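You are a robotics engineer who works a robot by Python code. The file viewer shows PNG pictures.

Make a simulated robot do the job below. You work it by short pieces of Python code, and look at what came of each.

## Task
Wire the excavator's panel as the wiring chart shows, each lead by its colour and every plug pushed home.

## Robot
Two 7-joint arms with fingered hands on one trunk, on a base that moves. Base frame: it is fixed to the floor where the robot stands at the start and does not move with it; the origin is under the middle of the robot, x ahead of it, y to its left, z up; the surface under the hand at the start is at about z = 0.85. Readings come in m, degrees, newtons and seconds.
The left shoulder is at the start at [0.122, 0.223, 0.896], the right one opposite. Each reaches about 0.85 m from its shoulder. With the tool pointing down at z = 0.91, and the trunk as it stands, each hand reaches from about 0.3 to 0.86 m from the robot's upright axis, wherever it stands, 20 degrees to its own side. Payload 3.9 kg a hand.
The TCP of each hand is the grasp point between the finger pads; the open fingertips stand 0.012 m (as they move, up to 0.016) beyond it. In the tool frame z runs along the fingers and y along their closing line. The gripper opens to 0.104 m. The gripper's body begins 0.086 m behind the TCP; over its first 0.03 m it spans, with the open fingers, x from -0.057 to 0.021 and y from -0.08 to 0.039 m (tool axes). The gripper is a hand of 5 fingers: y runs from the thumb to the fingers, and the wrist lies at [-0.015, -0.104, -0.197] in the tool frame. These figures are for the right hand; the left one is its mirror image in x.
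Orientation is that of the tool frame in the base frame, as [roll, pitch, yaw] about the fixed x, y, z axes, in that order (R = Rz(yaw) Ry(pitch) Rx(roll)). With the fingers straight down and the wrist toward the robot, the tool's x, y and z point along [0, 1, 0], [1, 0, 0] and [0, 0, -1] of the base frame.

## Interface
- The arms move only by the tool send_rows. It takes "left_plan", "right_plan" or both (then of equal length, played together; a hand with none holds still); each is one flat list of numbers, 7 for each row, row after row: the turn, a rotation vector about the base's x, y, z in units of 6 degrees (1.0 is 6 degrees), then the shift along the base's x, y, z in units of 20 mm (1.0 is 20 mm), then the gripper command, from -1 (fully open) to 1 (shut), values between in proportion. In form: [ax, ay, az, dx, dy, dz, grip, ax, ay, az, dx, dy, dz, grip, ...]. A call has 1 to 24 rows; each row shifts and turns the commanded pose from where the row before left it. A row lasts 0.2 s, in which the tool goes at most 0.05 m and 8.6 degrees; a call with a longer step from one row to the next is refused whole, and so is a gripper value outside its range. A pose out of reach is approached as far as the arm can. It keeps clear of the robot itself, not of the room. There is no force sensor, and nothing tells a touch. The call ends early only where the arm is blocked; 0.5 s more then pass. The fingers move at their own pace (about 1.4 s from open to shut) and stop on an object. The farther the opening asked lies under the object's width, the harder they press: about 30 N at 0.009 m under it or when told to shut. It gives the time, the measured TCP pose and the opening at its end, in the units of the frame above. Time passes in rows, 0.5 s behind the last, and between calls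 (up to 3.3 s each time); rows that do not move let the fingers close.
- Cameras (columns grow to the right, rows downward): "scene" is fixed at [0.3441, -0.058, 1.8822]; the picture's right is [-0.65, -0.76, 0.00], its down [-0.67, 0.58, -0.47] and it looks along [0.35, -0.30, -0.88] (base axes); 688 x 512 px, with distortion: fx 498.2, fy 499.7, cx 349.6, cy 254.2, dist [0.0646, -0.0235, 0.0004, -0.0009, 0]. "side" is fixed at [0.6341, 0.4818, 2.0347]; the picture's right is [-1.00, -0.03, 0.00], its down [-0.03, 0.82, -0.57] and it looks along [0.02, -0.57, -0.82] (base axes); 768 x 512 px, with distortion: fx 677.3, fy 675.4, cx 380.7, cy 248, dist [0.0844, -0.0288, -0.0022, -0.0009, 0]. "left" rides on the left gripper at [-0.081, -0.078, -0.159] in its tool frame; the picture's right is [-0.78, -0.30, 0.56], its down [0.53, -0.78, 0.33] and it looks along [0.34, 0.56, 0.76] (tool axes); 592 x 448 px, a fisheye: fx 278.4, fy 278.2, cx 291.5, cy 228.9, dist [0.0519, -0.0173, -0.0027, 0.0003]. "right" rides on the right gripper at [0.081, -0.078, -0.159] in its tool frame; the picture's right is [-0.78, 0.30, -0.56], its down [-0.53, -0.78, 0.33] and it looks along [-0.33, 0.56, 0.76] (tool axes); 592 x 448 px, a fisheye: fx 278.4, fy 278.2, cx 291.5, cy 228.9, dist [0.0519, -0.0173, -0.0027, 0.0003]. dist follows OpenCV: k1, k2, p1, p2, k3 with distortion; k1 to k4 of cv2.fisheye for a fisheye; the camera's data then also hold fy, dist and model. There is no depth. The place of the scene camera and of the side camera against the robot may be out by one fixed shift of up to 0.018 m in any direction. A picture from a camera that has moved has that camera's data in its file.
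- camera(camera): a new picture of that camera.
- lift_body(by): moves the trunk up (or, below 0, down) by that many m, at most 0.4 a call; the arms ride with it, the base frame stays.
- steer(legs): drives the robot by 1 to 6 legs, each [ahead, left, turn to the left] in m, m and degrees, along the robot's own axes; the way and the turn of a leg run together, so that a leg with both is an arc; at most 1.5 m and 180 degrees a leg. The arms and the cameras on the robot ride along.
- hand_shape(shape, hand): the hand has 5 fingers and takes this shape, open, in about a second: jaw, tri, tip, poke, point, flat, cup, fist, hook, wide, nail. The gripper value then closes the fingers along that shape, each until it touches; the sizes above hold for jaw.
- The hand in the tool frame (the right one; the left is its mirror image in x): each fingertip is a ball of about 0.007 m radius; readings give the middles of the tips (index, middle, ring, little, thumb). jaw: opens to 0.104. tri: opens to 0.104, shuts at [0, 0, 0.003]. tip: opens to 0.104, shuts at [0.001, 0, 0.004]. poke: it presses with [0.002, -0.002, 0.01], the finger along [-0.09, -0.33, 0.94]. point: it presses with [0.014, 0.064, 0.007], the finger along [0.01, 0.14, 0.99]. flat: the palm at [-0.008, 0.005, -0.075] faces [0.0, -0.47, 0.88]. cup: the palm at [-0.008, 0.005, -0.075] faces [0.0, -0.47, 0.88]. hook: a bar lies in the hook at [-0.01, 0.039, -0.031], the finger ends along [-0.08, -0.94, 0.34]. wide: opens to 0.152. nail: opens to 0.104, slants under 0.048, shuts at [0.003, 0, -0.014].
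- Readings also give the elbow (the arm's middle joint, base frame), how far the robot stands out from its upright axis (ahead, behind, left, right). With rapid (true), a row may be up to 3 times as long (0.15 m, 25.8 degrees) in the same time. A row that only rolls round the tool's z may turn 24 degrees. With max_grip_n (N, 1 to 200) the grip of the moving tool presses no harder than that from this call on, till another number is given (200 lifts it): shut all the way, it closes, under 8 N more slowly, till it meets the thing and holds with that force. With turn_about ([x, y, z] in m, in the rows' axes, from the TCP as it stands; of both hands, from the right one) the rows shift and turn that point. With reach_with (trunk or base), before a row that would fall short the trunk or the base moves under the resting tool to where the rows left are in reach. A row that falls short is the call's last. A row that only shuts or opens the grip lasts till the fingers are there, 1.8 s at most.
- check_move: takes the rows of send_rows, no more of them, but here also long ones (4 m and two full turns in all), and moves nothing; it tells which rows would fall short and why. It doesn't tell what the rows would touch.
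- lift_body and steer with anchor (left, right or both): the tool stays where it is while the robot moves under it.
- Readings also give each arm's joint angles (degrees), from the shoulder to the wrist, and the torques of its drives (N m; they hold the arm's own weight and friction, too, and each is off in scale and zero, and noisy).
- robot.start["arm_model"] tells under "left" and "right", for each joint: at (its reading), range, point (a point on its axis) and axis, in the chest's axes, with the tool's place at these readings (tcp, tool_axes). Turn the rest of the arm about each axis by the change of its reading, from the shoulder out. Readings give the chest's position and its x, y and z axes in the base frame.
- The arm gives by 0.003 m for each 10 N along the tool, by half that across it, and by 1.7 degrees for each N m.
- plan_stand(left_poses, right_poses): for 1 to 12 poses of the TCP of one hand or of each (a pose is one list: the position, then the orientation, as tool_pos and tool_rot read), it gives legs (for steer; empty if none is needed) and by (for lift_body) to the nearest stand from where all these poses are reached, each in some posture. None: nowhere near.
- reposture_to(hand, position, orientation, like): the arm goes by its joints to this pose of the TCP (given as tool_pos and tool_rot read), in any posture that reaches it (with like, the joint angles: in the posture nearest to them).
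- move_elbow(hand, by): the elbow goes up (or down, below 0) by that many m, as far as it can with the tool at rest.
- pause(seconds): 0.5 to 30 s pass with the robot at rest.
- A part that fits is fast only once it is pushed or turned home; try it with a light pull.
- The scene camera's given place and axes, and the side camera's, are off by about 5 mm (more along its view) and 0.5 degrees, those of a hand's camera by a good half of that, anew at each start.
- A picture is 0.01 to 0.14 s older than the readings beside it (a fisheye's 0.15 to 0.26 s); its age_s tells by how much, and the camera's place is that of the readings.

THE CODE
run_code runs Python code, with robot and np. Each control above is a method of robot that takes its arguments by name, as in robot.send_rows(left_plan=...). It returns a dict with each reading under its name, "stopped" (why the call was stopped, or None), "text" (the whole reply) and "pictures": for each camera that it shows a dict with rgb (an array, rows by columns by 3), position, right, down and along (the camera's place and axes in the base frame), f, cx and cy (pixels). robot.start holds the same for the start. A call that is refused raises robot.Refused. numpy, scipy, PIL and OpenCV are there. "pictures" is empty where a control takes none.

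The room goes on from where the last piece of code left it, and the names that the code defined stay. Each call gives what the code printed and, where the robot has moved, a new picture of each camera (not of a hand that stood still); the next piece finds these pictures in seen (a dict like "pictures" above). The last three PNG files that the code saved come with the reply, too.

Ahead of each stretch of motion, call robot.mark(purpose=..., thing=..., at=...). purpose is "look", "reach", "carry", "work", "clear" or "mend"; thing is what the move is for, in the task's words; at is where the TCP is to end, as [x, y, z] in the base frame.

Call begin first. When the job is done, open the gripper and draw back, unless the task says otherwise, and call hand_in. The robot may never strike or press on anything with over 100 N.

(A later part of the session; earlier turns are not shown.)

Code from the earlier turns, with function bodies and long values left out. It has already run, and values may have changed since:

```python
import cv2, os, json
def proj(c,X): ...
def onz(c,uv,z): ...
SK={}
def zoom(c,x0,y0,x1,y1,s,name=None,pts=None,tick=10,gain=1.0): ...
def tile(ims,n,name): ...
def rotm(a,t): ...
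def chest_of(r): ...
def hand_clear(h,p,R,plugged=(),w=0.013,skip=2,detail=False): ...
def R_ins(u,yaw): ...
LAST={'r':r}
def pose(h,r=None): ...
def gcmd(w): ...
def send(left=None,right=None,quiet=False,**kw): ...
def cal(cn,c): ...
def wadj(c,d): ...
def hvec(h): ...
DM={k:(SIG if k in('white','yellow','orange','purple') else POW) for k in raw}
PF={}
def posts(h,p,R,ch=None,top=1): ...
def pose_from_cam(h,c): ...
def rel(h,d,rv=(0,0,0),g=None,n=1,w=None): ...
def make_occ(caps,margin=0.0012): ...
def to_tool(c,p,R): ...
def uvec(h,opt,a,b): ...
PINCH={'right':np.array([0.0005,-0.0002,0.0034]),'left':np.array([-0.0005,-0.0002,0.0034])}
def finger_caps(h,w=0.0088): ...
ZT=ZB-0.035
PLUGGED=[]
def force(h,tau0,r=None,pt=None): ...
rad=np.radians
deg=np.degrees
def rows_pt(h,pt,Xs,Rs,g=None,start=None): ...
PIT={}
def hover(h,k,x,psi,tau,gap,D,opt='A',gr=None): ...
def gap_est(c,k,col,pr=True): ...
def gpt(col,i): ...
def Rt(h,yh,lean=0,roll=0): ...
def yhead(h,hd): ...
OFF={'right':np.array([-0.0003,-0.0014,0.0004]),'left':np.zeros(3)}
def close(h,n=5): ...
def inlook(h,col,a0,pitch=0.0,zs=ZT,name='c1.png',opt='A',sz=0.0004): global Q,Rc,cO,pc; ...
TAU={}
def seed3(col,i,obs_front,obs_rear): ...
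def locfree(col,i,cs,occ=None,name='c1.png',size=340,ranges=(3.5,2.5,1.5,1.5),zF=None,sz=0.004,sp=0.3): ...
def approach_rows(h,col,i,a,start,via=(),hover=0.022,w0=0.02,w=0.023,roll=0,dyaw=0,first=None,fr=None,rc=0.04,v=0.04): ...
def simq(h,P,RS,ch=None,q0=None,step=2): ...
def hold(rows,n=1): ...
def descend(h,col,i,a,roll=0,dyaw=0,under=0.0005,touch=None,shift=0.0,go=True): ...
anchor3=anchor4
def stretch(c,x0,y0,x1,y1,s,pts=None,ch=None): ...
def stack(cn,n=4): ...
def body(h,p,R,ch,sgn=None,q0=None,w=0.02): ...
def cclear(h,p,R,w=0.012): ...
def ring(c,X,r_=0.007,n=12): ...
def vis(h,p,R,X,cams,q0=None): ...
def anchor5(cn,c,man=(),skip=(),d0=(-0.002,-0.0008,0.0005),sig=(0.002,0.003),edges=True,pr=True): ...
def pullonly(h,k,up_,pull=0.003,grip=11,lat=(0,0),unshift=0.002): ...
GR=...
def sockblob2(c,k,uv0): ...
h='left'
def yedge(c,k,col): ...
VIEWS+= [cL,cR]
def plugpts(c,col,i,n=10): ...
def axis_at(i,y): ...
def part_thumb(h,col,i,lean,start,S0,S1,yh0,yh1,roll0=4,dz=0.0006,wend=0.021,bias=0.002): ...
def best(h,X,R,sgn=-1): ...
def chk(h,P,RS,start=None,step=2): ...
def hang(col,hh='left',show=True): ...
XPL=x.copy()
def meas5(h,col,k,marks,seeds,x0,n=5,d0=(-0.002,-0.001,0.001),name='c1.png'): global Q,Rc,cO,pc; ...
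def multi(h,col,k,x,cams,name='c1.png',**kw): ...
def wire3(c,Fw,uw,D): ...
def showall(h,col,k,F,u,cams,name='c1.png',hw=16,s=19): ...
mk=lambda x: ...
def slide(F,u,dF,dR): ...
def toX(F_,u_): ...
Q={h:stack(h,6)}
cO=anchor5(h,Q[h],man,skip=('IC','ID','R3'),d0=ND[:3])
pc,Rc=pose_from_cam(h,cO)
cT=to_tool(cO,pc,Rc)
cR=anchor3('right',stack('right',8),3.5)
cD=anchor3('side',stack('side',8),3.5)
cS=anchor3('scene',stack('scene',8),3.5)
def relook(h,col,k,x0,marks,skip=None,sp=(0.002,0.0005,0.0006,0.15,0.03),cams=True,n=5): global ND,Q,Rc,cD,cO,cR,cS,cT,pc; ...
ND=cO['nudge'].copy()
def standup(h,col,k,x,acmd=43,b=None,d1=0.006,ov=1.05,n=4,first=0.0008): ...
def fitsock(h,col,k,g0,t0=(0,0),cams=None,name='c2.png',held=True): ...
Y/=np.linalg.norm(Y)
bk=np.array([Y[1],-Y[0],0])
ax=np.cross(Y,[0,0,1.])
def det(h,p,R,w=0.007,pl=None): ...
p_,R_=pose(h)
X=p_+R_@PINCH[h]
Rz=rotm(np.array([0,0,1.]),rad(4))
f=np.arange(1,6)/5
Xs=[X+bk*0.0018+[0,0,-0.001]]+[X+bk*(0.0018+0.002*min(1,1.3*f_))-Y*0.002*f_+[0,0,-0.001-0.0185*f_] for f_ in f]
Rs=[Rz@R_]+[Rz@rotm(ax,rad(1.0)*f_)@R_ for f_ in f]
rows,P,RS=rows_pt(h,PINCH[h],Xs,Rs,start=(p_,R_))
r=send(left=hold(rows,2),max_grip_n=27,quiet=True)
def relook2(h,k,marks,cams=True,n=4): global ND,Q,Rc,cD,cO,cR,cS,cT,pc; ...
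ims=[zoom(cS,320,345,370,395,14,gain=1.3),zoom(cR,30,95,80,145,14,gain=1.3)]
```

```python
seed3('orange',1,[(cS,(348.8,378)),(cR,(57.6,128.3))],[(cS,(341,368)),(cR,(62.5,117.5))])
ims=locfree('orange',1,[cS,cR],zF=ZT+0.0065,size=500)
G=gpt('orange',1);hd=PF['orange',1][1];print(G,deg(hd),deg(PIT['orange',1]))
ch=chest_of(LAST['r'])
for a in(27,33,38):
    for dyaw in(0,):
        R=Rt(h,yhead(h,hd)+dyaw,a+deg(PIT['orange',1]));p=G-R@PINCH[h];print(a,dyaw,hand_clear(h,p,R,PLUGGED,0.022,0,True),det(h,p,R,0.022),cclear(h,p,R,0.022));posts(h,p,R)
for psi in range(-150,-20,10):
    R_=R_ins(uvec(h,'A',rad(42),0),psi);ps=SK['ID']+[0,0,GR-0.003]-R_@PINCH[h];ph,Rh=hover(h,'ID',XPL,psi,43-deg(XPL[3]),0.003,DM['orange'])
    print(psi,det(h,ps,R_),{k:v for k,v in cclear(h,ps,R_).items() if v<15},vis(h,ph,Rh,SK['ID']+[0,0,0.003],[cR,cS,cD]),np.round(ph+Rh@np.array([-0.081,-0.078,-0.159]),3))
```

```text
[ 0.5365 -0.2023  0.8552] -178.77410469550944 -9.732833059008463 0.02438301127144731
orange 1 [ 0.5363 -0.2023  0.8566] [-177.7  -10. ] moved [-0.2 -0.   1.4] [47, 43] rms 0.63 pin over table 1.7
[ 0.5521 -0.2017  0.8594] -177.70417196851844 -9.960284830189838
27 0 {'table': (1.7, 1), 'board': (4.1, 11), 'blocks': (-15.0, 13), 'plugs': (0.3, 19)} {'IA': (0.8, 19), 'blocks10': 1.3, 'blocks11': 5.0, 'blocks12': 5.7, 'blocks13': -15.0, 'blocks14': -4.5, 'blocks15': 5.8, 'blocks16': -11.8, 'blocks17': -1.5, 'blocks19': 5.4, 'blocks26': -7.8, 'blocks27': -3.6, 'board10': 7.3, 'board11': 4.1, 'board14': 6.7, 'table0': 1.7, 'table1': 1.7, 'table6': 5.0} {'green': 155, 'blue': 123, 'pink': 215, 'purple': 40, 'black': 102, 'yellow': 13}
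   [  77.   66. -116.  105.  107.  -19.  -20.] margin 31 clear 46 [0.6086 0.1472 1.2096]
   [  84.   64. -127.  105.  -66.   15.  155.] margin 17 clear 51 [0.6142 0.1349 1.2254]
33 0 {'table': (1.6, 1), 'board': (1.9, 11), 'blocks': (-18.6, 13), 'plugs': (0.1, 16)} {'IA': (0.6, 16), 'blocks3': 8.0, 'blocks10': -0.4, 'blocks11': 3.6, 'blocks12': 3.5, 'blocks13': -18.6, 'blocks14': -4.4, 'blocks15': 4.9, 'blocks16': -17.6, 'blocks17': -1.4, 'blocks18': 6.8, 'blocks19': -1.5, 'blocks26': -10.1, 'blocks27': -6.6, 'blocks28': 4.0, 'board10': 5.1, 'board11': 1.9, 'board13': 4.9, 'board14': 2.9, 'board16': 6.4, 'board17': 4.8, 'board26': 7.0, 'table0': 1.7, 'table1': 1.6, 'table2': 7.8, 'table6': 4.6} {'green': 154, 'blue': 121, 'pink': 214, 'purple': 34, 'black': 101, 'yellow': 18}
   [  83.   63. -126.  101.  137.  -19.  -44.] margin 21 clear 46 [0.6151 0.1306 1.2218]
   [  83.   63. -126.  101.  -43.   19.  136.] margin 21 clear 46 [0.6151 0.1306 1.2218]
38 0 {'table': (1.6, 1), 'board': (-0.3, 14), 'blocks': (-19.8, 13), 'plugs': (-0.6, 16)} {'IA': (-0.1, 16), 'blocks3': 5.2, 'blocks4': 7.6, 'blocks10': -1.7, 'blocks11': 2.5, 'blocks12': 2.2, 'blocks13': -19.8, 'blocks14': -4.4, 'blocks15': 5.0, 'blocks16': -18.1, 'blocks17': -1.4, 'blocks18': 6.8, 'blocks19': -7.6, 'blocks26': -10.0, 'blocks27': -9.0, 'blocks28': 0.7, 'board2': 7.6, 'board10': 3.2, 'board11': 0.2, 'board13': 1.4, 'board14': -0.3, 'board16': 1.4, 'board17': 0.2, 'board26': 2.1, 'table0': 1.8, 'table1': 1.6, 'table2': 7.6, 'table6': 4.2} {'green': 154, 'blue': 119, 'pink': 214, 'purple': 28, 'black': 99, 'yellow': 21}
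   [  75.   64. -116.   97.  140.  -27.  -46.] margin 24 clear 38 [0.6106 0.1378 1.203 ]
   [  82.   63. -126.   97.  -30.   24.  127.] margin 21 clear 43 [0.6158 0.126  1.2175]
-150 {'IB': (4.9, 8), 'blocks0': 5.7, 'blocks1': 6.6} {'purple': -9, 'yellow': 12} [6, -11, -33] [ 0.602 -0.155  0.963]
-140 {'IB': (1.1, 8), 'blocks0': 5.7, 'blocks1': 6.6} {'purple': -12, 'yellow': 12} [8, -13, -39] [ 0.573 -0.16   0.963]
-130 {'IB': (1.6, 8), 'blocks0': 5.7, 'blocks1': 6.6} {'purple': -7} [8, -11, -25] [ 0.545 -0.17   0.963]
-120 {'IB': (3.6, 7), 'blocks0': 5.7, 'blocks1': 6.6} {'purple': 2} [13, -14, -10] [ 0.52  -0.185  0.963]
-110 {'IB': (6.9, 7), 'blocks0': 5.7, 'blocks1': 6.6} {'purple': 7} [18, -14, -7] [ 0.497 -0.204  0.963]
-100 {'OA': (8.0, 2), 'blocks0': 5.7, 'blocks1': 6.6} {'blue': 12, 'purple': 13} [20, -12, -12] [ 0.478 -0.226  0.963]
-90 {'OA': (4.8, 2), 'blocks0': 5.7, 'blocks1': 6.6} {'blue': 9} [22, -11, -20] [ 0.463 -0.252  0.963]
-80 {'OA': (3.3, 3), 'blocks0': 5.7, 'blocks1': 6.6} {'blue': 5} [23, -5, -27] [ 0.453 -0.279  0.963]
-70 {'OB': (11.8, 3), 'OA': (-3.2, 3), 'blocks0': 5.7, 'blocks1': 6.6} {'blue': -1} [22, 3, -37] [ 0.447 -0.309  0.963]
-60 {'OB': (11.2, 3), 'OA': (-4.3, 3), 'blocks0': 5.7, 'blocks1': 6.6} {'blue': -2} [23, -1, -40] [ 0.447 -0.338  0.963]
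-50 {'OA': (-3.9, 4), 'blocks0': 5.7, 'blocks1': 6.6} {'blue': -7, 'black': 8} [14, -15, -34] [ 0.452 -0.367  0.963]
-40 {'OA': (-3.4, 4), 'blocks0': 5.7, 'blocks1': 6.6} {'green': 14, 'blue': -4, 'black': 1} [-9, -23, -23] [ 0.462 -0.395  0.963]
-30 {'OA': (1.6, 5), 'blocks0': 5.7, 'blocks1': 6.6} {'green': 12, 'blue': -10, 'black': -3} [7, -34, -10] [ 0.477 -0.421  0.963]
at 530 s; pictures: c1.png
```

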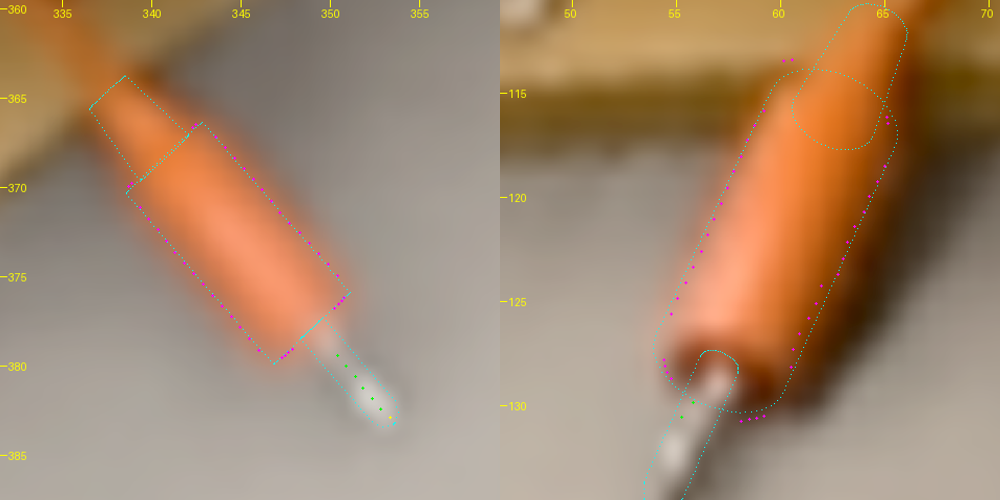

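```python
for lean in(-20,-15,-10,-5,0,5):
    for dyaw in(0,10):
        R=Rt(h,yhead(h,hd)+dyaw,lean);p=G-R@PINCH[h];b=body(h,p,R,ch,sgn=-1);b2=body(h,p,R,ch,sgn=1);print(lean,dyaw,hand_clear(h,p,R,PLUGGED,0.022,2,True),{k:v for k,v in cclear(h,p,R,0.022).items() if v<25},round(b[1]),np.round(deg(b[2])),round(b2[1]))
for dx in(0.02,0.03,0.035,0.04):
    R=Rt(h,yhead(h,hd),30);p=np.array([G[0]-dx,G[1],ZT+0.0075])-R@PINCH[h];b=body(h,p,R,ch,sgn=-1);print(dx,hand_clear(h,p,R,PLUGGED,0.01,2,True),round(b[1]),np.round(deg(b[2])))
print(LAST['r']['left_joint angles'])
```

```text
-20 0 {'table': (5.8, 6), 'board': (13.9, 2), 'blocks': (7.6, 14), 'plugs': (23.0, 16)} {} 20 [  76.   62. -122.  124.    5.  -46.   57.] 3
-20 10 {'table': (5.8, 6), 'board': (7.8, 2), 'blocks': (5.6, 13), 'plugs': (22.7, 16)} {} 19 [  62.   62. -105.  125.    7.  -57.   57.] -5
-15 0 {'table': (5.8, 6), 'board': (13.3, 2), 'blocks': (4.3, 14), 'plugs': (18.9, 16)} {'yellow': 24} 21 [  79.   63. -123.  123.   10.  -39.   56.] 9
-15 10 {'table': (5.8, 6), 'board': (7.3, 2), 'blocks': (2.7, 13), 'plugs': (19.4, 16)} {} 20 [  64.   64. -106.  124.   12.  -51.   57.] 2
-10 0 {'table': (5.8, 6), 'board': (12.7, 2), 'blocks': (1.0, 14), 'plugs': (15.1, 16)} {'yellow': 19} 23 [  81.   64. -124.  121.   17.  -33.   54.] 15
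-10 10 {'table': (5.8, 6), 'board': (6.8, 2), 'blocks': (0.1, 13), 'plugs': (16.5, 16)} {'yellow': 22} 21 [  65.   66. -107.  123.   16.  -44.   56.] 8
-5 0 {'table': (5.8, 6), 'board': (11.6, 11), 'blocks': (-2.1, 13), 'plugs': (11.7, 16)} {'yellow': 15} 24 [  69.   68. -109.  118.   32.  -30.   38.] 20
-5 10 {'table': (5.8, 6), 'board': (6.2, 2), 'blocks': (-2.3, 13), 'plugs': (14.0, 16)} {'yellow': 20} 23 [  81.   64. -124.  121.   17.  -36.   65.] 14
0 0 {'table': (5.7, 6), 'board': (9.9, 11), 'blocks': (-4.8, 13), 'plugs': (8.1, 19)} {'yellow': 12} 24 [  70.   68. -109.  116.   44.  -26.   30.] 22
0 10 {'table': (5.7, 6), 'board': (5.6, 2), 'blocks': (-4.8, 13), 'plugs': (12.0, 16)} {'yellow': 18} 23 [  69.   68. -109.  119.   29.  -32.   51.] 18
5 0 {'table': (5.6, 6), 'board': (8.2, 11), 'blocks': (-7.6, 13), 'plugs': (4.0, 19)} {'yellow': 10} 24 [  71.   68. -110.  113.   59.  -22.   19.] 20
5 10 {'table': (5.6, 6), 'board': (5.0, 2), 'blocks': (-7.6, 13), 'plugs': (10.6, 16)} {'yellow': 17} 22 [  70.   68. -109.  116.   38.  -27.   46.] 22
0.02 {'table': (3.3, 6), 'board': (-2.5, 17), 'blocks': (-16.7, 16), 'plugs': (5.4, 19)} 15 [  69.   65. -110.   99.  135.  -27.  -41.]
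0.03 {'table': (3.3, 6), 'board': (-2.5, 17), 'blocks': (-10.8, 19), 'plugs': (12.6, 19)} 17 [  80.   63. -125.  101.  147.  -21.  -50.]
0.035 {'table': (3.3, 6), 'board': (-2.3, 17), 'blocks': (-10.8, 19), 'plugs': (16.8, 19)} 17 [  80.   63. -125.  102.  146.  -21.  -48.]
0.04 {'table': (3.3, 6), 'board': (-1.3, 16), 'blocks': (-10.8, 19), 'plugs': (21.1, 19)} 17 [  79.   63. -124.  103.  144.  -20.  -47.]
[84.0, 34.0, -123.4, 91.1, 27.1, -84.7, 72.0]
at 530 s; pictures: none, as the robot has not moved
```

```python
for dyaw in(20,30,40):
  for lean in(20,27):
    for dx,dy in((0.015,0.0),(0.025,0),(0.02,0.012),(0.03,0.012),(0.04,0.0),(0.04,0.012)):
        R=Rt(h,yhead(h,hd)+dyaw,lean);p=np.array([G[0]-dx,G[1]+dy,ZT+0.0075])-R@PINCH[h];c=hand_clear(h,p,R,PLUGGED,0.01,2,True)
        if min(v[0] for v in c.values())>1.5:
            b=body(h,p,R,ch,sgn=-1);print(dyaw,lean,dx,dy,c,round(b[1]),np.round(deg(b[2])))
```

```text
20 20 0.03 0.012 {'table': (4.0, 6), 'gear': (7.7, 31), 'board': (7.0, 13), 'blocks': (8.7, 13)} 17 [  82.   69. -129.  118.   19.  -14.   82.]
20 20 0.04 0.0 {'table': (4.0, 6), 'gear': (16.1, 31), 'board': (8.8, 16), 'blocks': (7.5, 16)} 17 [  80.   67. -127.  118.   18.  -17.   84.]
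20 20 0.04 0.012 {'table': (4.0, 6), 'gear': (5.8, 31), 'board': (8.8, 16), 'blocks': (16.7, 16)} 17 [  81.   69. -129.  119.   16.  -16.   85.]
20 27 0.04 0.0 {'table': (3.5, 6), 'gear': (8.8, 31), 'board': (1.7, 16), 'blocks': (6.6, 16)} 13 [  79.   67. -127.  114.   25.   -7.   81.]
30 20 0.025 0 {'table': (4.0, 6), 'gear': (11.3, 31), 'board': (6.2, 13), 'blocks': (1.8, 13)} 17 [  79.   67. -127.  120.    7.  -24.  102.]
30 20 0.02 0.012 {'table': (4.0, 6), 'gear': (2.1, 31), 'board': (6.2, 13), 'blocks': (8.0, 3)} 17 [  81.   69. -130.  120.    5.  -22.  103.]
30 20 0.04 0.0 {'table': (4.0, 6), 'gear': (8.4, 31), 'board': (9.1, 16), 'blocks': (16.0, 16)} 16 [  77.   67. -126.  122.    4.  -27.  104.]
40 20 0.025 0 {'table': (4.0, 6), 'gear': (6.9, 31), 'board': (6.2, 13), 'blocks': (7.2, 13)} 15 [  77.   67. -126.  123.    1.  -35.  114.]
40 20 0.04 0.0 {'table': (4.0, 6), 'gear': (4.1, 31), 'board': (10.4, 16), 'blocks': (19.2, 13)} 15 [  75.   66. -125.  125.   -1.  -38.  115.]
at 530 s; pictures: none, as the robot has not moved
```

```python
p_,R_=pose(h);X=p_+R_@PINCH[h]
r0=rel(h,[0,0,0],g=gcmd(0.0175))
Xs=[X+np.array(d) for d in([-0.0005,-0.0005,0.008],[-0.0015,-0.001,0.024],[-0.008,-0.003,0.044],[-0.022,-0.004,0.064],[-0.034,-0.002,0.078])]
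rows,P,RS=rows_pt(h,PINCH[h],Xs,[R_]*5,g=gcmd(0.0175),start=(p_,R_))
for p,R in zip(P,RS): print(det(h,p+(pc-p_),R,0.0175,[k for k in PLUGGED if k!='R3']))
robot.mark(purpose='clear',thing='orange plug in RECEIVER 3',at=list(map(float,P[-1])))
r=send(left=np.r_[r0,rows],max_grip_n=20)
cR=anchor3('right',stack('right',4),3.5);zoom(cR,50,0,180,110,10,'c1.png',tick=20)
```

```text
{'R4': (2.3, 2)}
{'R4': (5.9, 0)}
{}
{}
{}
t 532.4 stopped: None chest [0.1125, -0.0815, 1.2538] base [0.1312, -0.1003, -45.7]
left [0.703, -0.2516, 0.9716] [174.5, -46.8, 52.0] open 0.0183 
   q [92.7, 36.3, -120.4, 104.1, 32.9, -94.6, 69.4] elbow [0.6185, -0.0235, 1.254] 
   tips [-0.0026, 0.0158, -0.014] [-0.0032, -0.0176, -0.0151] tau [15.49, 0.19, 5.51, 0.2, -0.68, -0.68, 0.11]
(with 272 edges)
at 532 s; pictures: scene, left, side, c1.png
```

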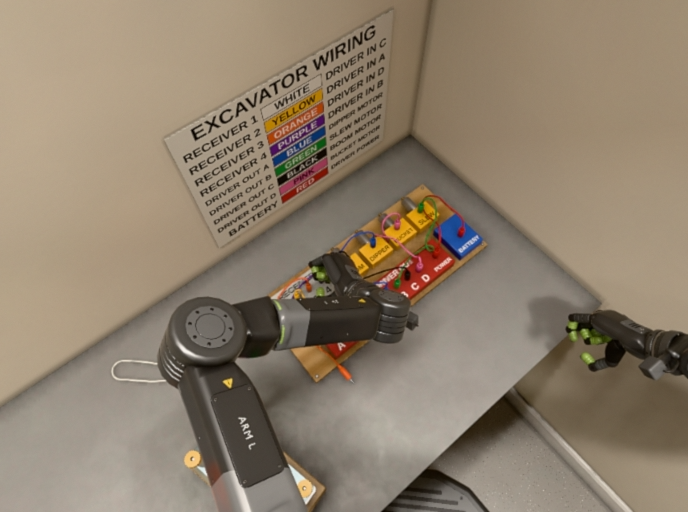

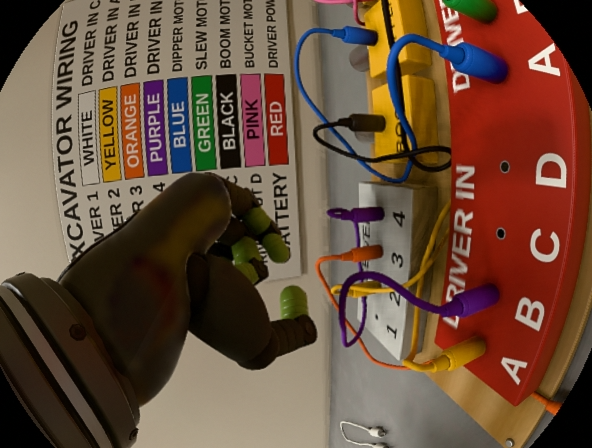

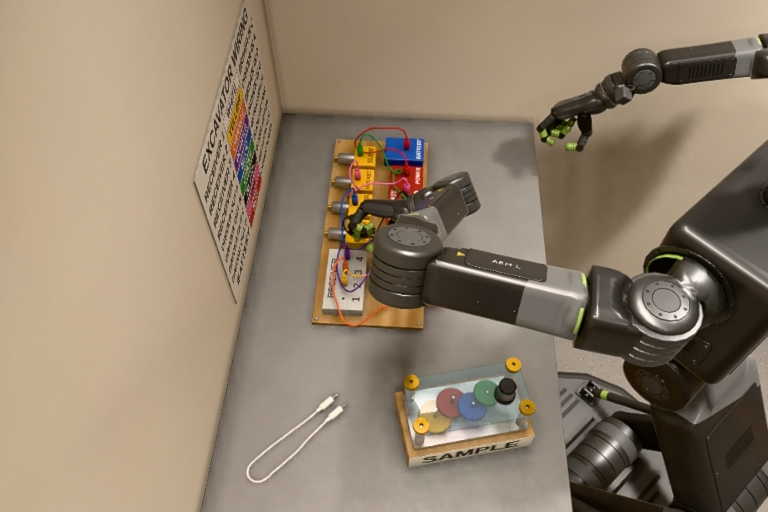

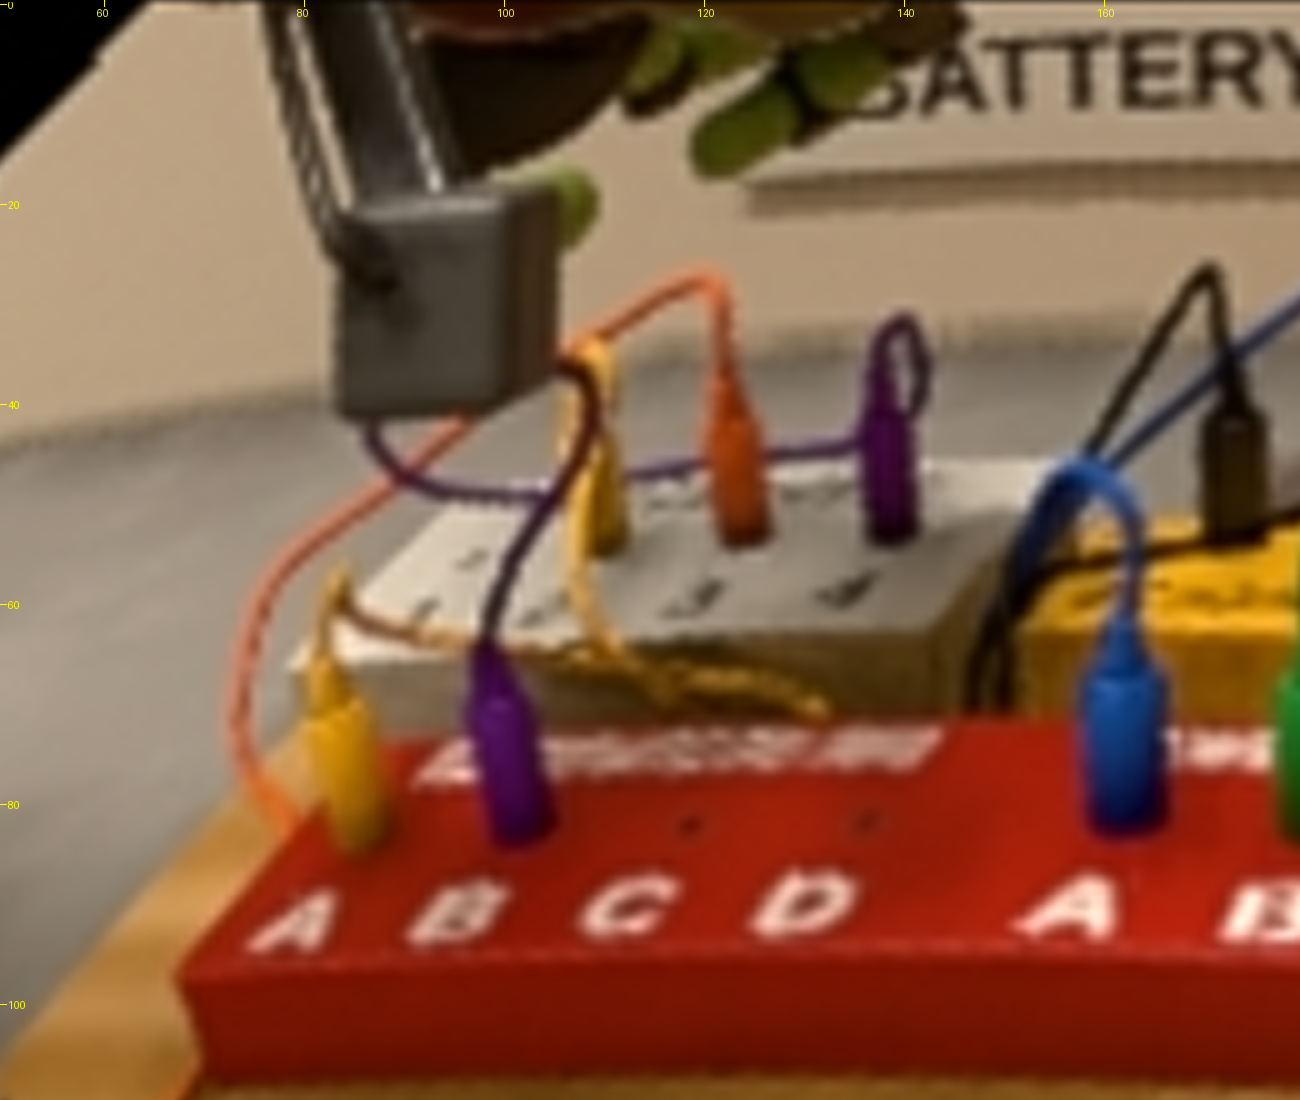

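```python
cS=anchor3('scene',stack('scene',4),3.5);cO=anchor3(h,stack(h,3));pc,Rc=pose_from_cam(h,cO);VIEWS.append(cO)
gap_est(cO,'R3','orange');gap_est(cO,'R4','purple');gap_est(cO,'OA','blue');gap_est(cO,'IB','purple');print([ (k,yedge(cO,k,c)) for k,c in(('OA','blue'),('IB','purple'),('IA','yellow'),('R3','orange'),('R4','purple'),('DIP','blue'),('BOOM','black'))])
locfree('orange',1,[cS,cR],zF=ZT+0.006,size=400)
rows,P,RS=approach_rows(h,'orange',1,-15-deg(PIT['orange',1]),(pc,Rc),via=[(0.61,-0.225,1.0)],hover=0.024,w0=0.0175,w=0.022,fr=[0.55,1,1]);simq(h,P,RS)
print([min(cclear(h,p,R,0.02).values()) for p,R in zip(P,RS)])
robot.mark(purpose='reach',thing='orange plug',at=list(map(float,P[-1])))
r=send(left=hold(rows))
```

```text
edges at [(np.float64(1.1), 70), (np.float64(12.3), 8), (np.float64(9.9), 6)]
edges at [(np.float64(0.8), 71), (np.float64(2.8), 12), (np.float64(11.1), 10)]
edges at [(np.float64(1.8), 33), (np.float64(-1.8), 15), (np.float64(-0.4), 12)]
edges at [(np.float64(0.8), 35), (np.float64(-0.5), 18), (np.float64(-2.9), 10)]
[('OA', (np.float64(2.1), np.float64(31.5))), ('IB', (np.float64(0.6), np.float64(28.2))), ('IA', (np.float64(-0.6), np.float64(28.2))), ('R3', (np.float64(0.3), np.float64(27.6))), ('R4', (np.float64(0.0), np.float64(26.6))), ('DIP', (np.float64(0.8), np.float64(28.1))), ('BOOM', (np.float64(1.1), np.float64(28.5)))]
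orange 1 [ 0.5363 -0.2027  0.8567] [-177.4  -10.5] moved [ 0.  -0.4  0.1] [47, 47] rms 0.57 pin over table 1.6
left 11 rows; joint margin [23 26 24 19 15 13 12 13 15 17 18] 
 arm [184 182 179 173 163 149 133 115  92  73  67] 
 hand [59 60 62 64 60 49 41 44 31 23 22] 
 q end [  79.   66. -119.  126.   17.  -41.   50.]
at grasp {'table': (6.0, 6), 'board': (13.2, 2), 'blocks': (4.4, 14), 'plugs': (18.8, 16)}
0 [  93   39 -119  108   32  -92   68] m 23 dq 4
2 [  94   49 -117  120   31  -85   62] m 24 dq 6
4 [  93   58 -113  129   31  -74   54] m 15 dq 5
6 [  92   64 -119  132   28  -58   51] m 12 dq 9
8 [  86   68 -122  129   23  -42   47] m 15 dq 7
10 [  79   66 -119  126   17  -41   50] m 18 dq 2
[7, 12, 19, 18, 24, 34, 32, 39, 28, 22, 21]
t 535.4 stopped: None chest [0.1123, -0.0809, 1.2585] base [0.1312, -0.1003, -45.7]
left [0.5587, -0.1997, 0.8714] [-179.8, -14.9, 2.7] open 0.0211 
   q [81.6, 65.5, -122.8, 125.7, 15.4, -40.6, 52.6] elbow [0.6112, 0.1417, 1.2247] 
   tips [-0.0026, 0.0183, -0.0136] [-0.0032, -0.0187, -0.0146] tau [9.55, 2.36, 5.08, 3.26, -0.38, 0.11, 0.13]
at 535 s; pictures: scene, left, side, c1.png
```

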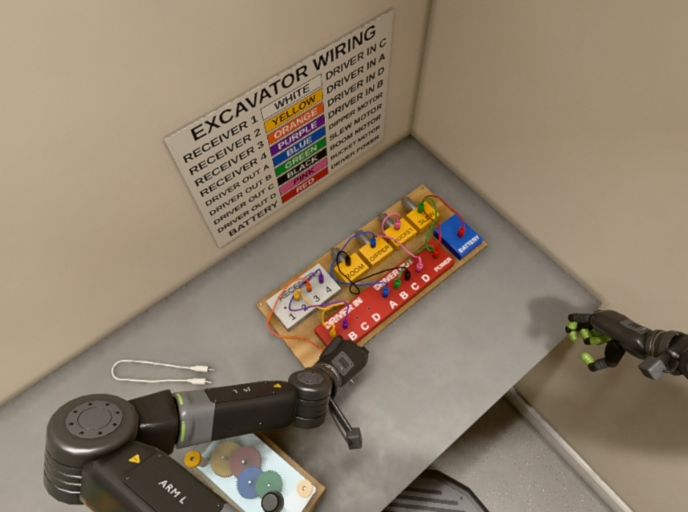

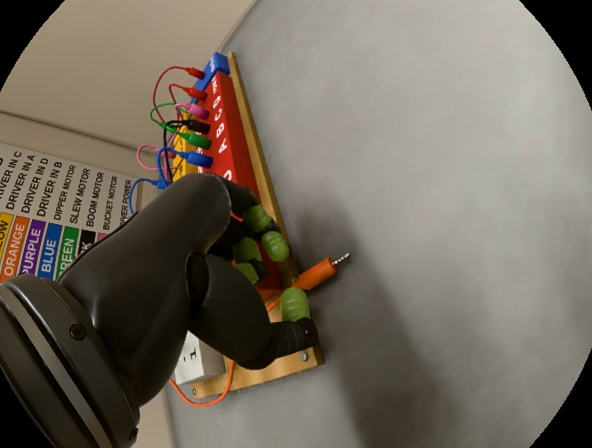

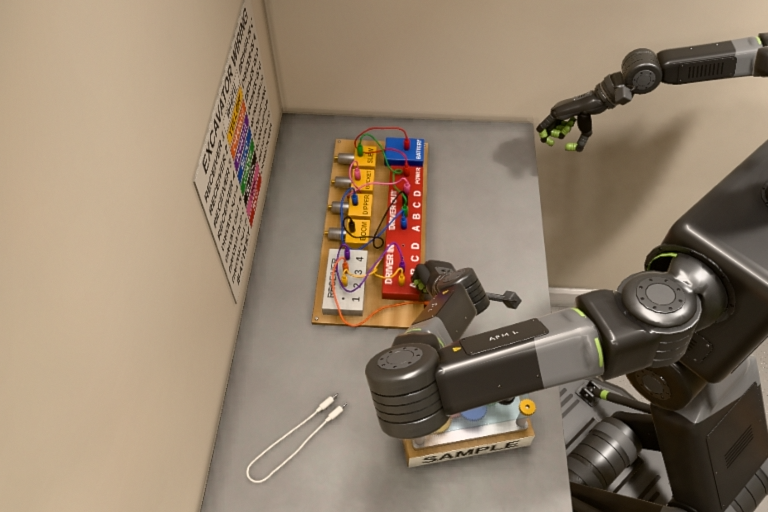

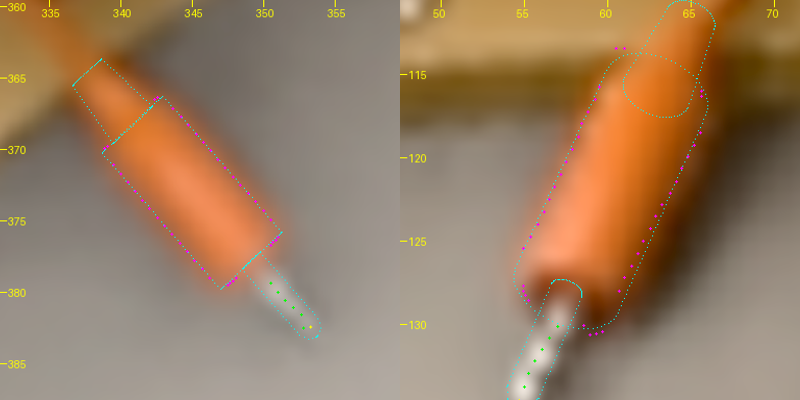

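```python
cO=anchor3(h,stack(h,4));pc,Rc=pose_from_cam(h,cO);print(cO.get('nudge'),cO.get('sd'),list(cO.get('obs',[])))
cR=anchor3('right',stack('right',4),3.5)
caps=[(pc+Rc@a,pc+Rc@b,r_) for a,b,r_ in finger_caps(h,0.0235)]
ims=locfree('orange',1,[cO,cR],occ=make_occ(caps,0.001),zF=ZT+0.006,sz=0.001,size=450,name=None)
tp=pc+(np.array(LAST['r'][h+'_fingertips'])+OFF[h])@Rc.T
m=np.round(proj(cR,pc+Rc@PINCH[h])[0]).astype(int);ims.append(zoom(cR,m[0]-25,m[1]-20,m[0]+25,m[1]+30,9,pts=ring(cR,tp[0])+ring(cR,tp[4]),gain=1.5));tile(ims,3,'c1.png')
print(gpt('orange',1),pc+Rc@PINCH[h]);descend(h,'orange',1,-15-deg(PIT['orange',1]),go=False)
```

```text
[-0.0017 -0.0009  0.0011 -0.0006  0.0006  0.0002] [0.0005 0.0003 0.0005 0.0008 0.0017 0.0012] ['sR1', 'lR1', 'lOA', 'lOB', 'lOC', 'lOD', 'l0PW', 'l1PW', 'l0BAT', 'l1BAT']
(with 267 edges) orange 1 [ 0.5361 -0.2028  0.8563] [-177.    -8.4] moved [-0.3 -0.2 -0.3] [47, 47] rms 0.78 pin over table 1.7
[ 0.5519 -0.202   0.8587] [ 0.551  -0.1999  0.8865]
{'table': (25.9, 6), 'board': (24.3, 2), 'blocks': (19.8, 11), 'plugs': (22.0, 16)}
{'table': (15.4, 6), 'board': (16.9, 2), 'blocks': (11.2, 14), 'plugs': (19.2, 16)}
{'table': (7.5, 6), 'board': (13.4, 2), 'blocks': (5.3, 14), 'plugs': (18.8, 16)}
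{'table': (4.6, 6), 'board': (12.7, 2), 'blocks': (3.4, 13), 'plugs': (18.8, 16)}
at 535 s; pictures: c1.png
```

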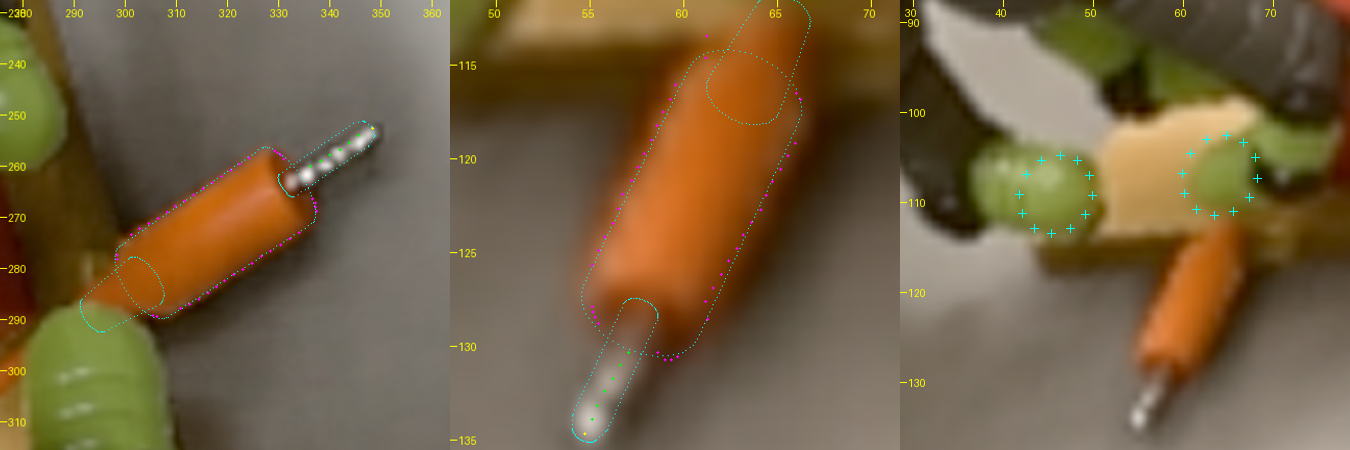

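```python
descend(h,'orange',1,-15-deg(PIT['orange',1]),touch=ZT+0.0066)
x,im=inlook(h,'orange',-6.6,pitch=-8.4,sz=0.0008)
print(pc+Rc@PINCH[h],pose(h)[0]+pose(h)[1]@PINCH[h])
```

```text
closed: opening 0.0095 tips [-0.0035, 0.0096, -0.0141] [-0.0029, -0.0139, -0.0156]
(with 137 edges) in hand [  1.48  -1.12 -13.66] [-7.3  2.8] 37 rms 0.76 pinch z 7.6
[ 0.548  -0.205   0.8587] [ 0.5505 -0.2045  0.857 ]
at 538 s; pictures: scene, left, side, c1.png
```

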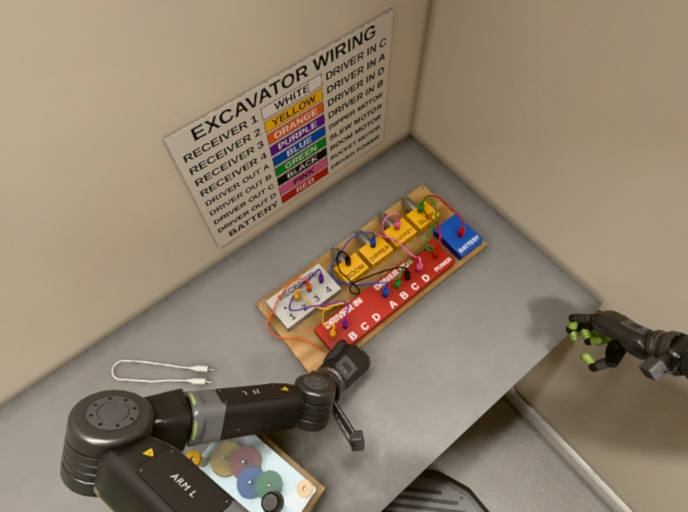

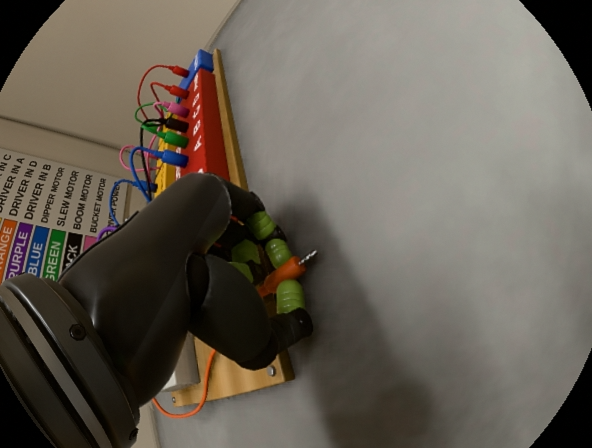

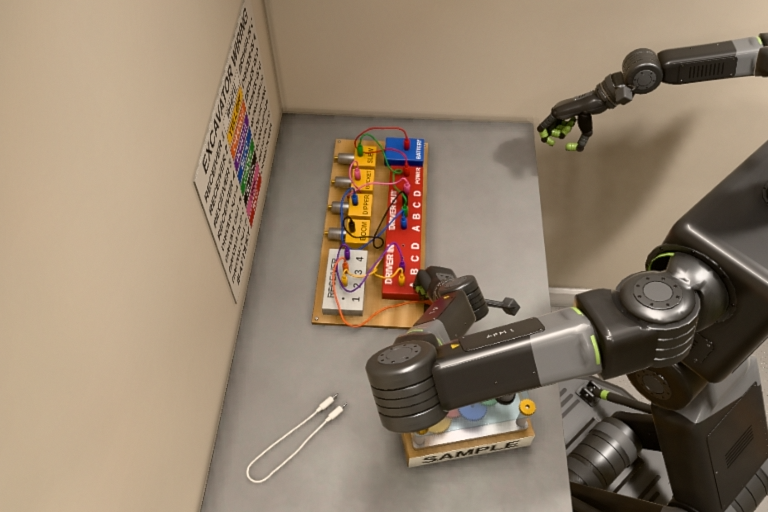

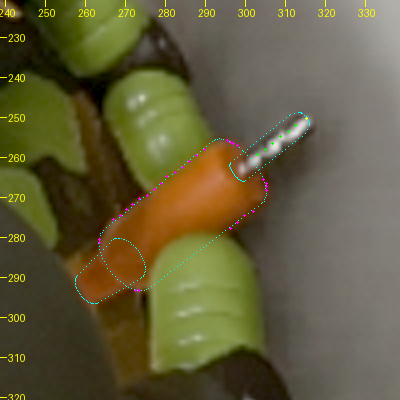

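```python
yh=yhead(h,hd);print(yh,pose(h)[0],LAST['r']['left_joint angles'])
for dyaw in(10,18):
    for lean in(24,28):
        for Gx,Gy in((0.512,-0.203),(0.505,-0.203),(0.505,-0.21),(0.498,-0.205)):
            R=Rt(h,yh+dyaw,lean);p=np.array([Gx,Gy,ZT+0.007])-R@PINCH[h];c=hand_clear(h,p,R,PLUGGED,0.018,2,True);b=body(h,p,R,ch,sgn=-1);print(dyaw,lean,Gx,Gy,c,round(b[1]),np.round(deg(b[2])))
```

```text
-87.70417196851844 [ 0.5565 -0.2058  0.844 ] [75.7, 62.7, -121.1, 121.7, 9.6, -39.7, 56.2]
10 24 0.512 -0.203 {'table': (3.2, 6), 'gear': (26.3, 31), 'board': (4.2, 16), 'blocks': (-1.4, 19), 'plugs': (29.3, 19)} 17 [  80.   66. -126.  112.   83.   -8.   16.]
10 24 0.505 -0.203 {'table': (3.2, 6), 'gear': (24.8, 31), 'board': (6.5, 16), 'blocks': (1.5, 19)} 16 [  80.   66. -126.  113.   74.   -8.   25.]
10 24 0.505 -0.21 {'table': (3.2, 6), 'board': (6.4, 16), 'blocks': (-0.3, 19)} 17 [  79.   65. -125.  112.   73.   -9.   27.]
10 24 0.498 -0.205 {'table': (3.2, 6), 'gear': (25.2, 31), 'board': (11.2, 16), 'blocks': (6.2, 19)} 16 [  79.   65. -125.  114.   65.   -9.   34.]
10 28 0.512 -0.203 {'table': (2.9, 6), 'gear': (24.4, 31), 'board': (0.1, 16), 'blocks': (-3.7, 19), 'plugs': (27.9, 19)} 14 [  80.   66. -126.  109.  121.   -8.  -20.]
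10 28 0.505 -0.203 {'table': (2.9, 6), 'gear': (22.9, 31), 'board': (2.7, 16), 'blocks': (-1.6, 19)} 14 [  79.   66. -126.  110.  113.   -8.  -13.]
10 28 0.505 -0.21 {'table': (2.9, 6), 'gear': (29.6, 31), 'board': (2.6, 16), 'blocks': (-4.7, 19), 'plugs': (29.8, 19)} 15 [  79.   65. -125.  110.  110.   -8.   -9.]
10 28 0.498 -0.205 {'table': (2.9, 6), 'gear': (23.4, 31), 'board': (8.1, 16), 'blocks': (3.0, 19)} 14 [  78.   65. -125.  111.  103.   -7.   -2.]
18 24 0.512 -0.203 {'table': (3.2, 6), 'gear': (15.3, 31), 'board': (4.2, 16), 'blocks': (4.8, 16)} 15 [  80.   67. -127.  115.   29.  -10.   74.]
18 24 0.505 -0.203 {'table': (3.2, 6), 'gear': (13.9, 31), 'board': (6.6, 16), 'blocks': (8.9, 19)} 15 [  79.   67. -126.  116.   25.  -11.   78.]
18 24 0.505 -0.21 {'table': (3.2, 6), 'gear': (20.3, 31), 'board': (6.5, 16), 'blocks': (3.8, 19)} 15 [  78.   66. -125.  116.   26.  -12.   78.]
18 24 0.498 -0.205 {'table': (3.2, 6), 'gear': (14.3, 31), 'board': (11.3, 16), 'blocks': (11.6, 19)} 14 [  78.   66. -126.  117.   21.  -12.   82.]
18 28 0.512 -0.203 {'table': (2.9, 6), 'gear': (11.7, 31), 'board': (0.2, 16), 'blocks': (4.2, 16)} 12 [  79.   67. -127.  113.   47.   -5.   59.]
18 28 0.505 -0.203 {'table': (2.9, 6), 'gear': (10.3, 31), 'board': (2.8, 16), 'blocks': (7.5, 19)} 12 [  78.   67. -127.  114.   36.   -6.   69.]
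18 28 0.505 -0.21 {'table': (2.9, 6), 'gear': (16.8, 31), 'board': (2.7, 16), 'blocks': (1.4, 19)} 12 [  78.   66. -126.  113.   37.   -6.   69.]
18 28 0.498 -0.205 {'table': (2.9, 6), 'gear': (10.7, 31), 'board': (8.2, 16), 'blocks': (9.6, 19)} 12 [  78.   67. -126.  115.   28.   -7.   77.]
at 538 s; pictures: none, as the robot has not moved
```

```python
X=pc+Rc@PINCH[h];Gt=np.array([0.505,-0.205,ZT+0.0078]);fw=hvec(rad(yh+20-90));Xe=Gt+fw*0.0047+[0,0,0.0003]
fs=np.array([0.12,0.4,0.7,0.92,1]);Rs=[Rt(h,yh+20*f,-15+12*f**2) for f in fs];Xs=[X+(Xe-X)*f+[0,0,z_] for f,z_ in zip(fs,(0.002,0.0025,0.002,0.001,0))]
r1,P1,R1=rows_pt(h,PINCH[h],Xs,Rs,g=1,start=(pc,Rc))
fs=np.array([0.2,0.5,0.8,1]);Rs=[Rt(h,yh+20,-3+27*f) for f in fs];Xs=[Xe+(Gt-Xe)*f+[0,0,z_] for f,z_ in zip(fs,(0.002,0.002,0.0015,0.001))]
r2,P2,R2=rows_pt(h,PINCH[h],Xs,Rs,g=gcmd(0.02),start=(P1[-1],R1[-1]))
for p,R in zip(P1+P2,R1+R2): print(hand_clear(h,p,R,PLUGGED,0.015,2,True))
simq(h,P1+P2,R1+R2,step=1)
robot.mark(purpose='mend',thing='orange plug: draw it clear of the block and take it anew',at=list(map(float,P2[-1])))
r=send(left=np.r_[r1,[[0,0,0,0,0,0,gcmd(0.02)]],hold(r2)])
```

```text
{'table': (7.2, 6), 'board': (21.9, 2), 'blocks': (11.6, 13), 'plugs': (27.0, 16)}
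{'table': (7.9, 6), 'blocks': (19.1, 16)}
{'table': (7.5, 6), 'blocks': (24.1, 16)}
{'table': (6.6, 6), 'blocks': (28.1, 16)}
{'table': (5.6, 6), 'blocks': (29.6, 16)}
{'table': (7.4, 6), 'blocks': (24.9, 16)}
{'table': (7.0, 6), 'gear': (28.6, 31), 'board': (23.8, 16), 'blocks': (17.9, 16)}
{'table': (6.0, 6), 'gear': (20.1, 31), 'board': (14.5, 16), 'blocks': (13.5, 16)}
{'table': (5.0, 6), 'gear': (14.0, 31), 'board': (8.2, 16), 'blocks': (10.1, 19)}
0 [  76   62 -121  123    9  -43   60] m 21 dq 3
1 [  74   60 -120  125    9  -49   66] m 19 dq 6
2 [  73   59 -119  126    9  -52   73] m 18 dq 7
3 [  73   59 -119  127   10  -53   79] m 17 dq 6
4 [  72   59 -119  127   10  -52   81] m 17 dq 2
5 [  74   61 -121  126   11  -44   83] m 18 dq 8
6 [  77   64 -123  123   13  -32   85] m 21 dq 12
7 [  77   65 -125  119   16  -20   86] m 22 dq 12
8 [  77   66 -125  116   18  -13   86] m 22 dq 8
t 541.7 stopped: None chest [0.1118, -0.0796, 1.2578] base [0.1312, -0.1003, -45.7]
left [0.5069, -0.205, 0.844] [-179.6, 24.0, 23.0] open 0.0204 
   q [70.1, 68.3, -116.6, 115.7, 30.2, -13.7, 71.9] elbow [0.601, 0.1646, 1.2037] 
   tips [-0.0031, 0.0171, -0.0146] [-0.0035, -0.0185, -0.015] tau [8.08, 3.74, 4.89, 2.92, -0.13, 0.43, 0.15]
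at 542 s; pictures: scene, left, side
```

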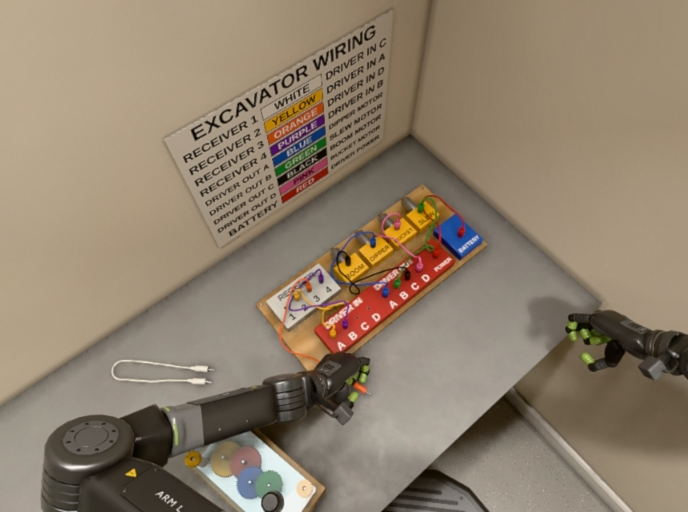

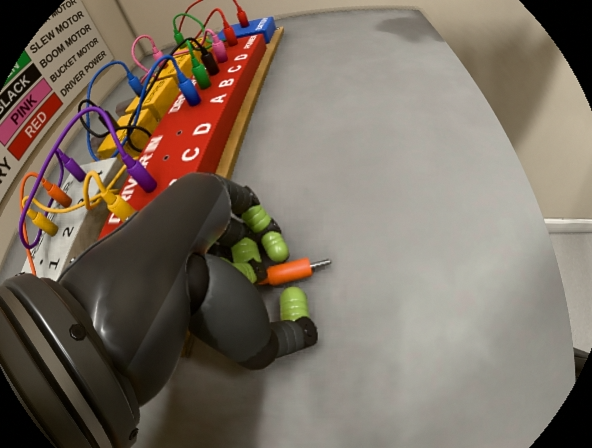

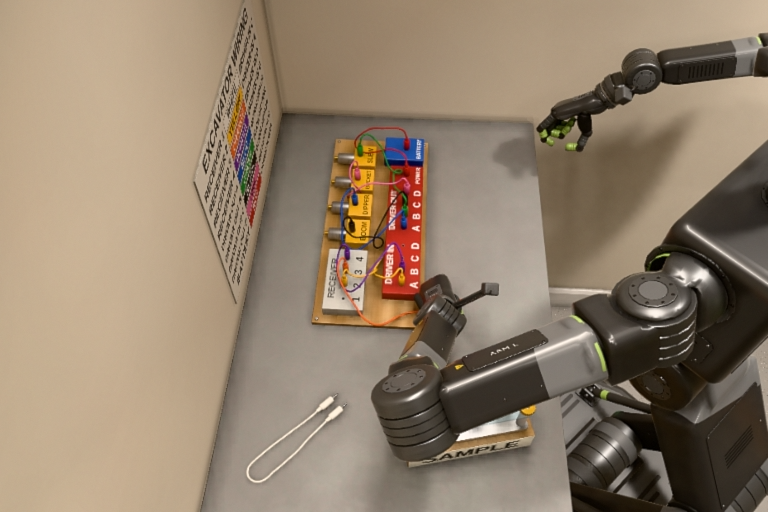

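```python
cO=anchor3(h,stack(h,4));pc,Rc=pose_from_cam(h,cO);print(cO.get('nudge'),cO.get('sd'))
cR=anchor3('right',stack('right',4),3.5);cS=anchor3('scene',stack('scene',4),3.5)
a=onz(cO,(310.5,267),ZT+0.0059);b=onz(cO,(330,262),ZT+0.0059);PF['orange',1]=(a,np.arctan2(*(b-a)[1::-1]));PIT['orange',1]=0
caps=[(pc+Rc@a_,pc+Rc@b_,r_) for a_,b_,r_ in finger_caps(h,0.0225)]
ims=locfree('orange',1,[cO,cR,cS],occ=make_occ(caps,0.001),zF=ZT+0.0059,sz=0.001,sp=0.1,size=420,name=None)
tp=pc+(np.array(LAST['r'][h+'_fingertips'])+OFF[h])@Rc.T
m=np.round(proj(cR,pc+Rc@PINCH[h])[0]).astype(int);ims.append(zoom(cR,m[0]-25,m[1]-25,m[0]+25,m[1]+25,9,pts=ring(cR,tp[0])+ring(cR,tp[4]),gain=1.5));tile(ims,4,'c1.png')
G=gpt('orange',1);mid=(tp[0]+tp[4])/2;print(G,mid,Rc.T@(G-pc),deg(PF['orange',1][1]),tp[0],tp[4])
```

```text
[-0.0005 -0.0014  0.001   0.0003 -0.002  -0.0017] [0.0002 0.0002 0.0003 0.0006 0.001  0.0008]
orange 1 [ 0.4953 -0.2103  0.8569] [-162.1   -3.3] moved [ 0.8 -0.7 -0.1] [47, 41, 47] rms 0.65 pin over table 3.3
[ 0.5105 -0.2054  0.8578] [ 0.5091 -0.2034  0.8599] [-0.0019  0.001  -0.0126] -162.10458343106865 [ 0.5161 -0.2198  0.8596] [ 0.5021 -0.187   0.8603]
at 542 s; pictures: c1.png
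```

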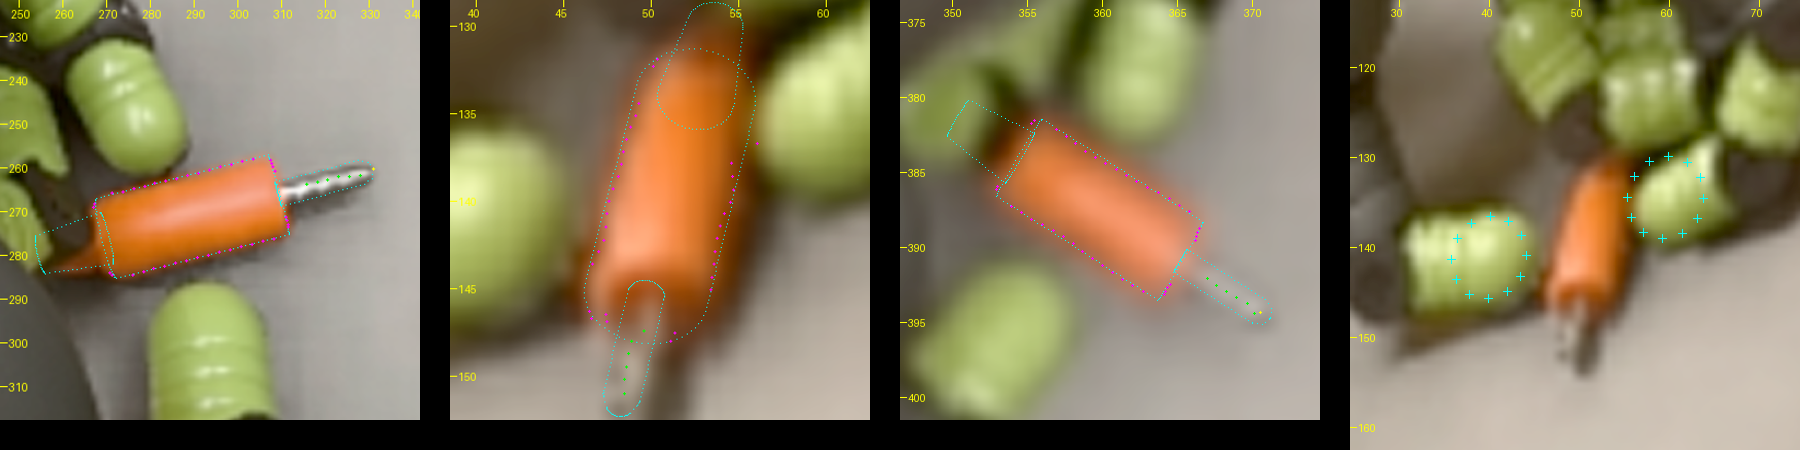

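```python
X=pc+Rc@PINCH[h];d=G-X+hvec(PF['orange',1][1])*-0.0005;d[2]=-0.003;print(d)
robot.mark(purpose='reach',thing='orange plug',at=list(map(float,pose(h)[0]+d)))
r=send(left=rel(h,d,n=2,w=[.7,.3]),quiet=True)
close(h)
x,im=inlook(h,'orange',27,pitch=-2,sz=0.0007)
cR=anchor3('right',stack('right',4),3.5);cS=anchor3('scene',stack('scene',4),3.5)
x2,F2,u2=multi(h,'orange','ID',x,[cR,cS],name='c2.png')
```

```text
[ 0.0014 -0.0023 -0.003 ]
closed: opening 0.0104 tips [-0.0032, 0.0111, -0.0135] [-0.0038, -0.014, -0.0148]
in hand [ -1.79  -1.13 -13.26] [26.1 -3.5] 37 rms 0.64 pinch z 8.0
pinch [ -1.46  -0.81 -12.55] a,b [26.1 -3.4] tip [-28.35  -2.59   0.64] [37, 35, 34] rms 0.89
tip-socket mm [-134.14  108.26  -30.05] axis [-0.942 -0.333 -0.042]
at 543 s; pictures: scene, left, side, c1.png, c2.png
```

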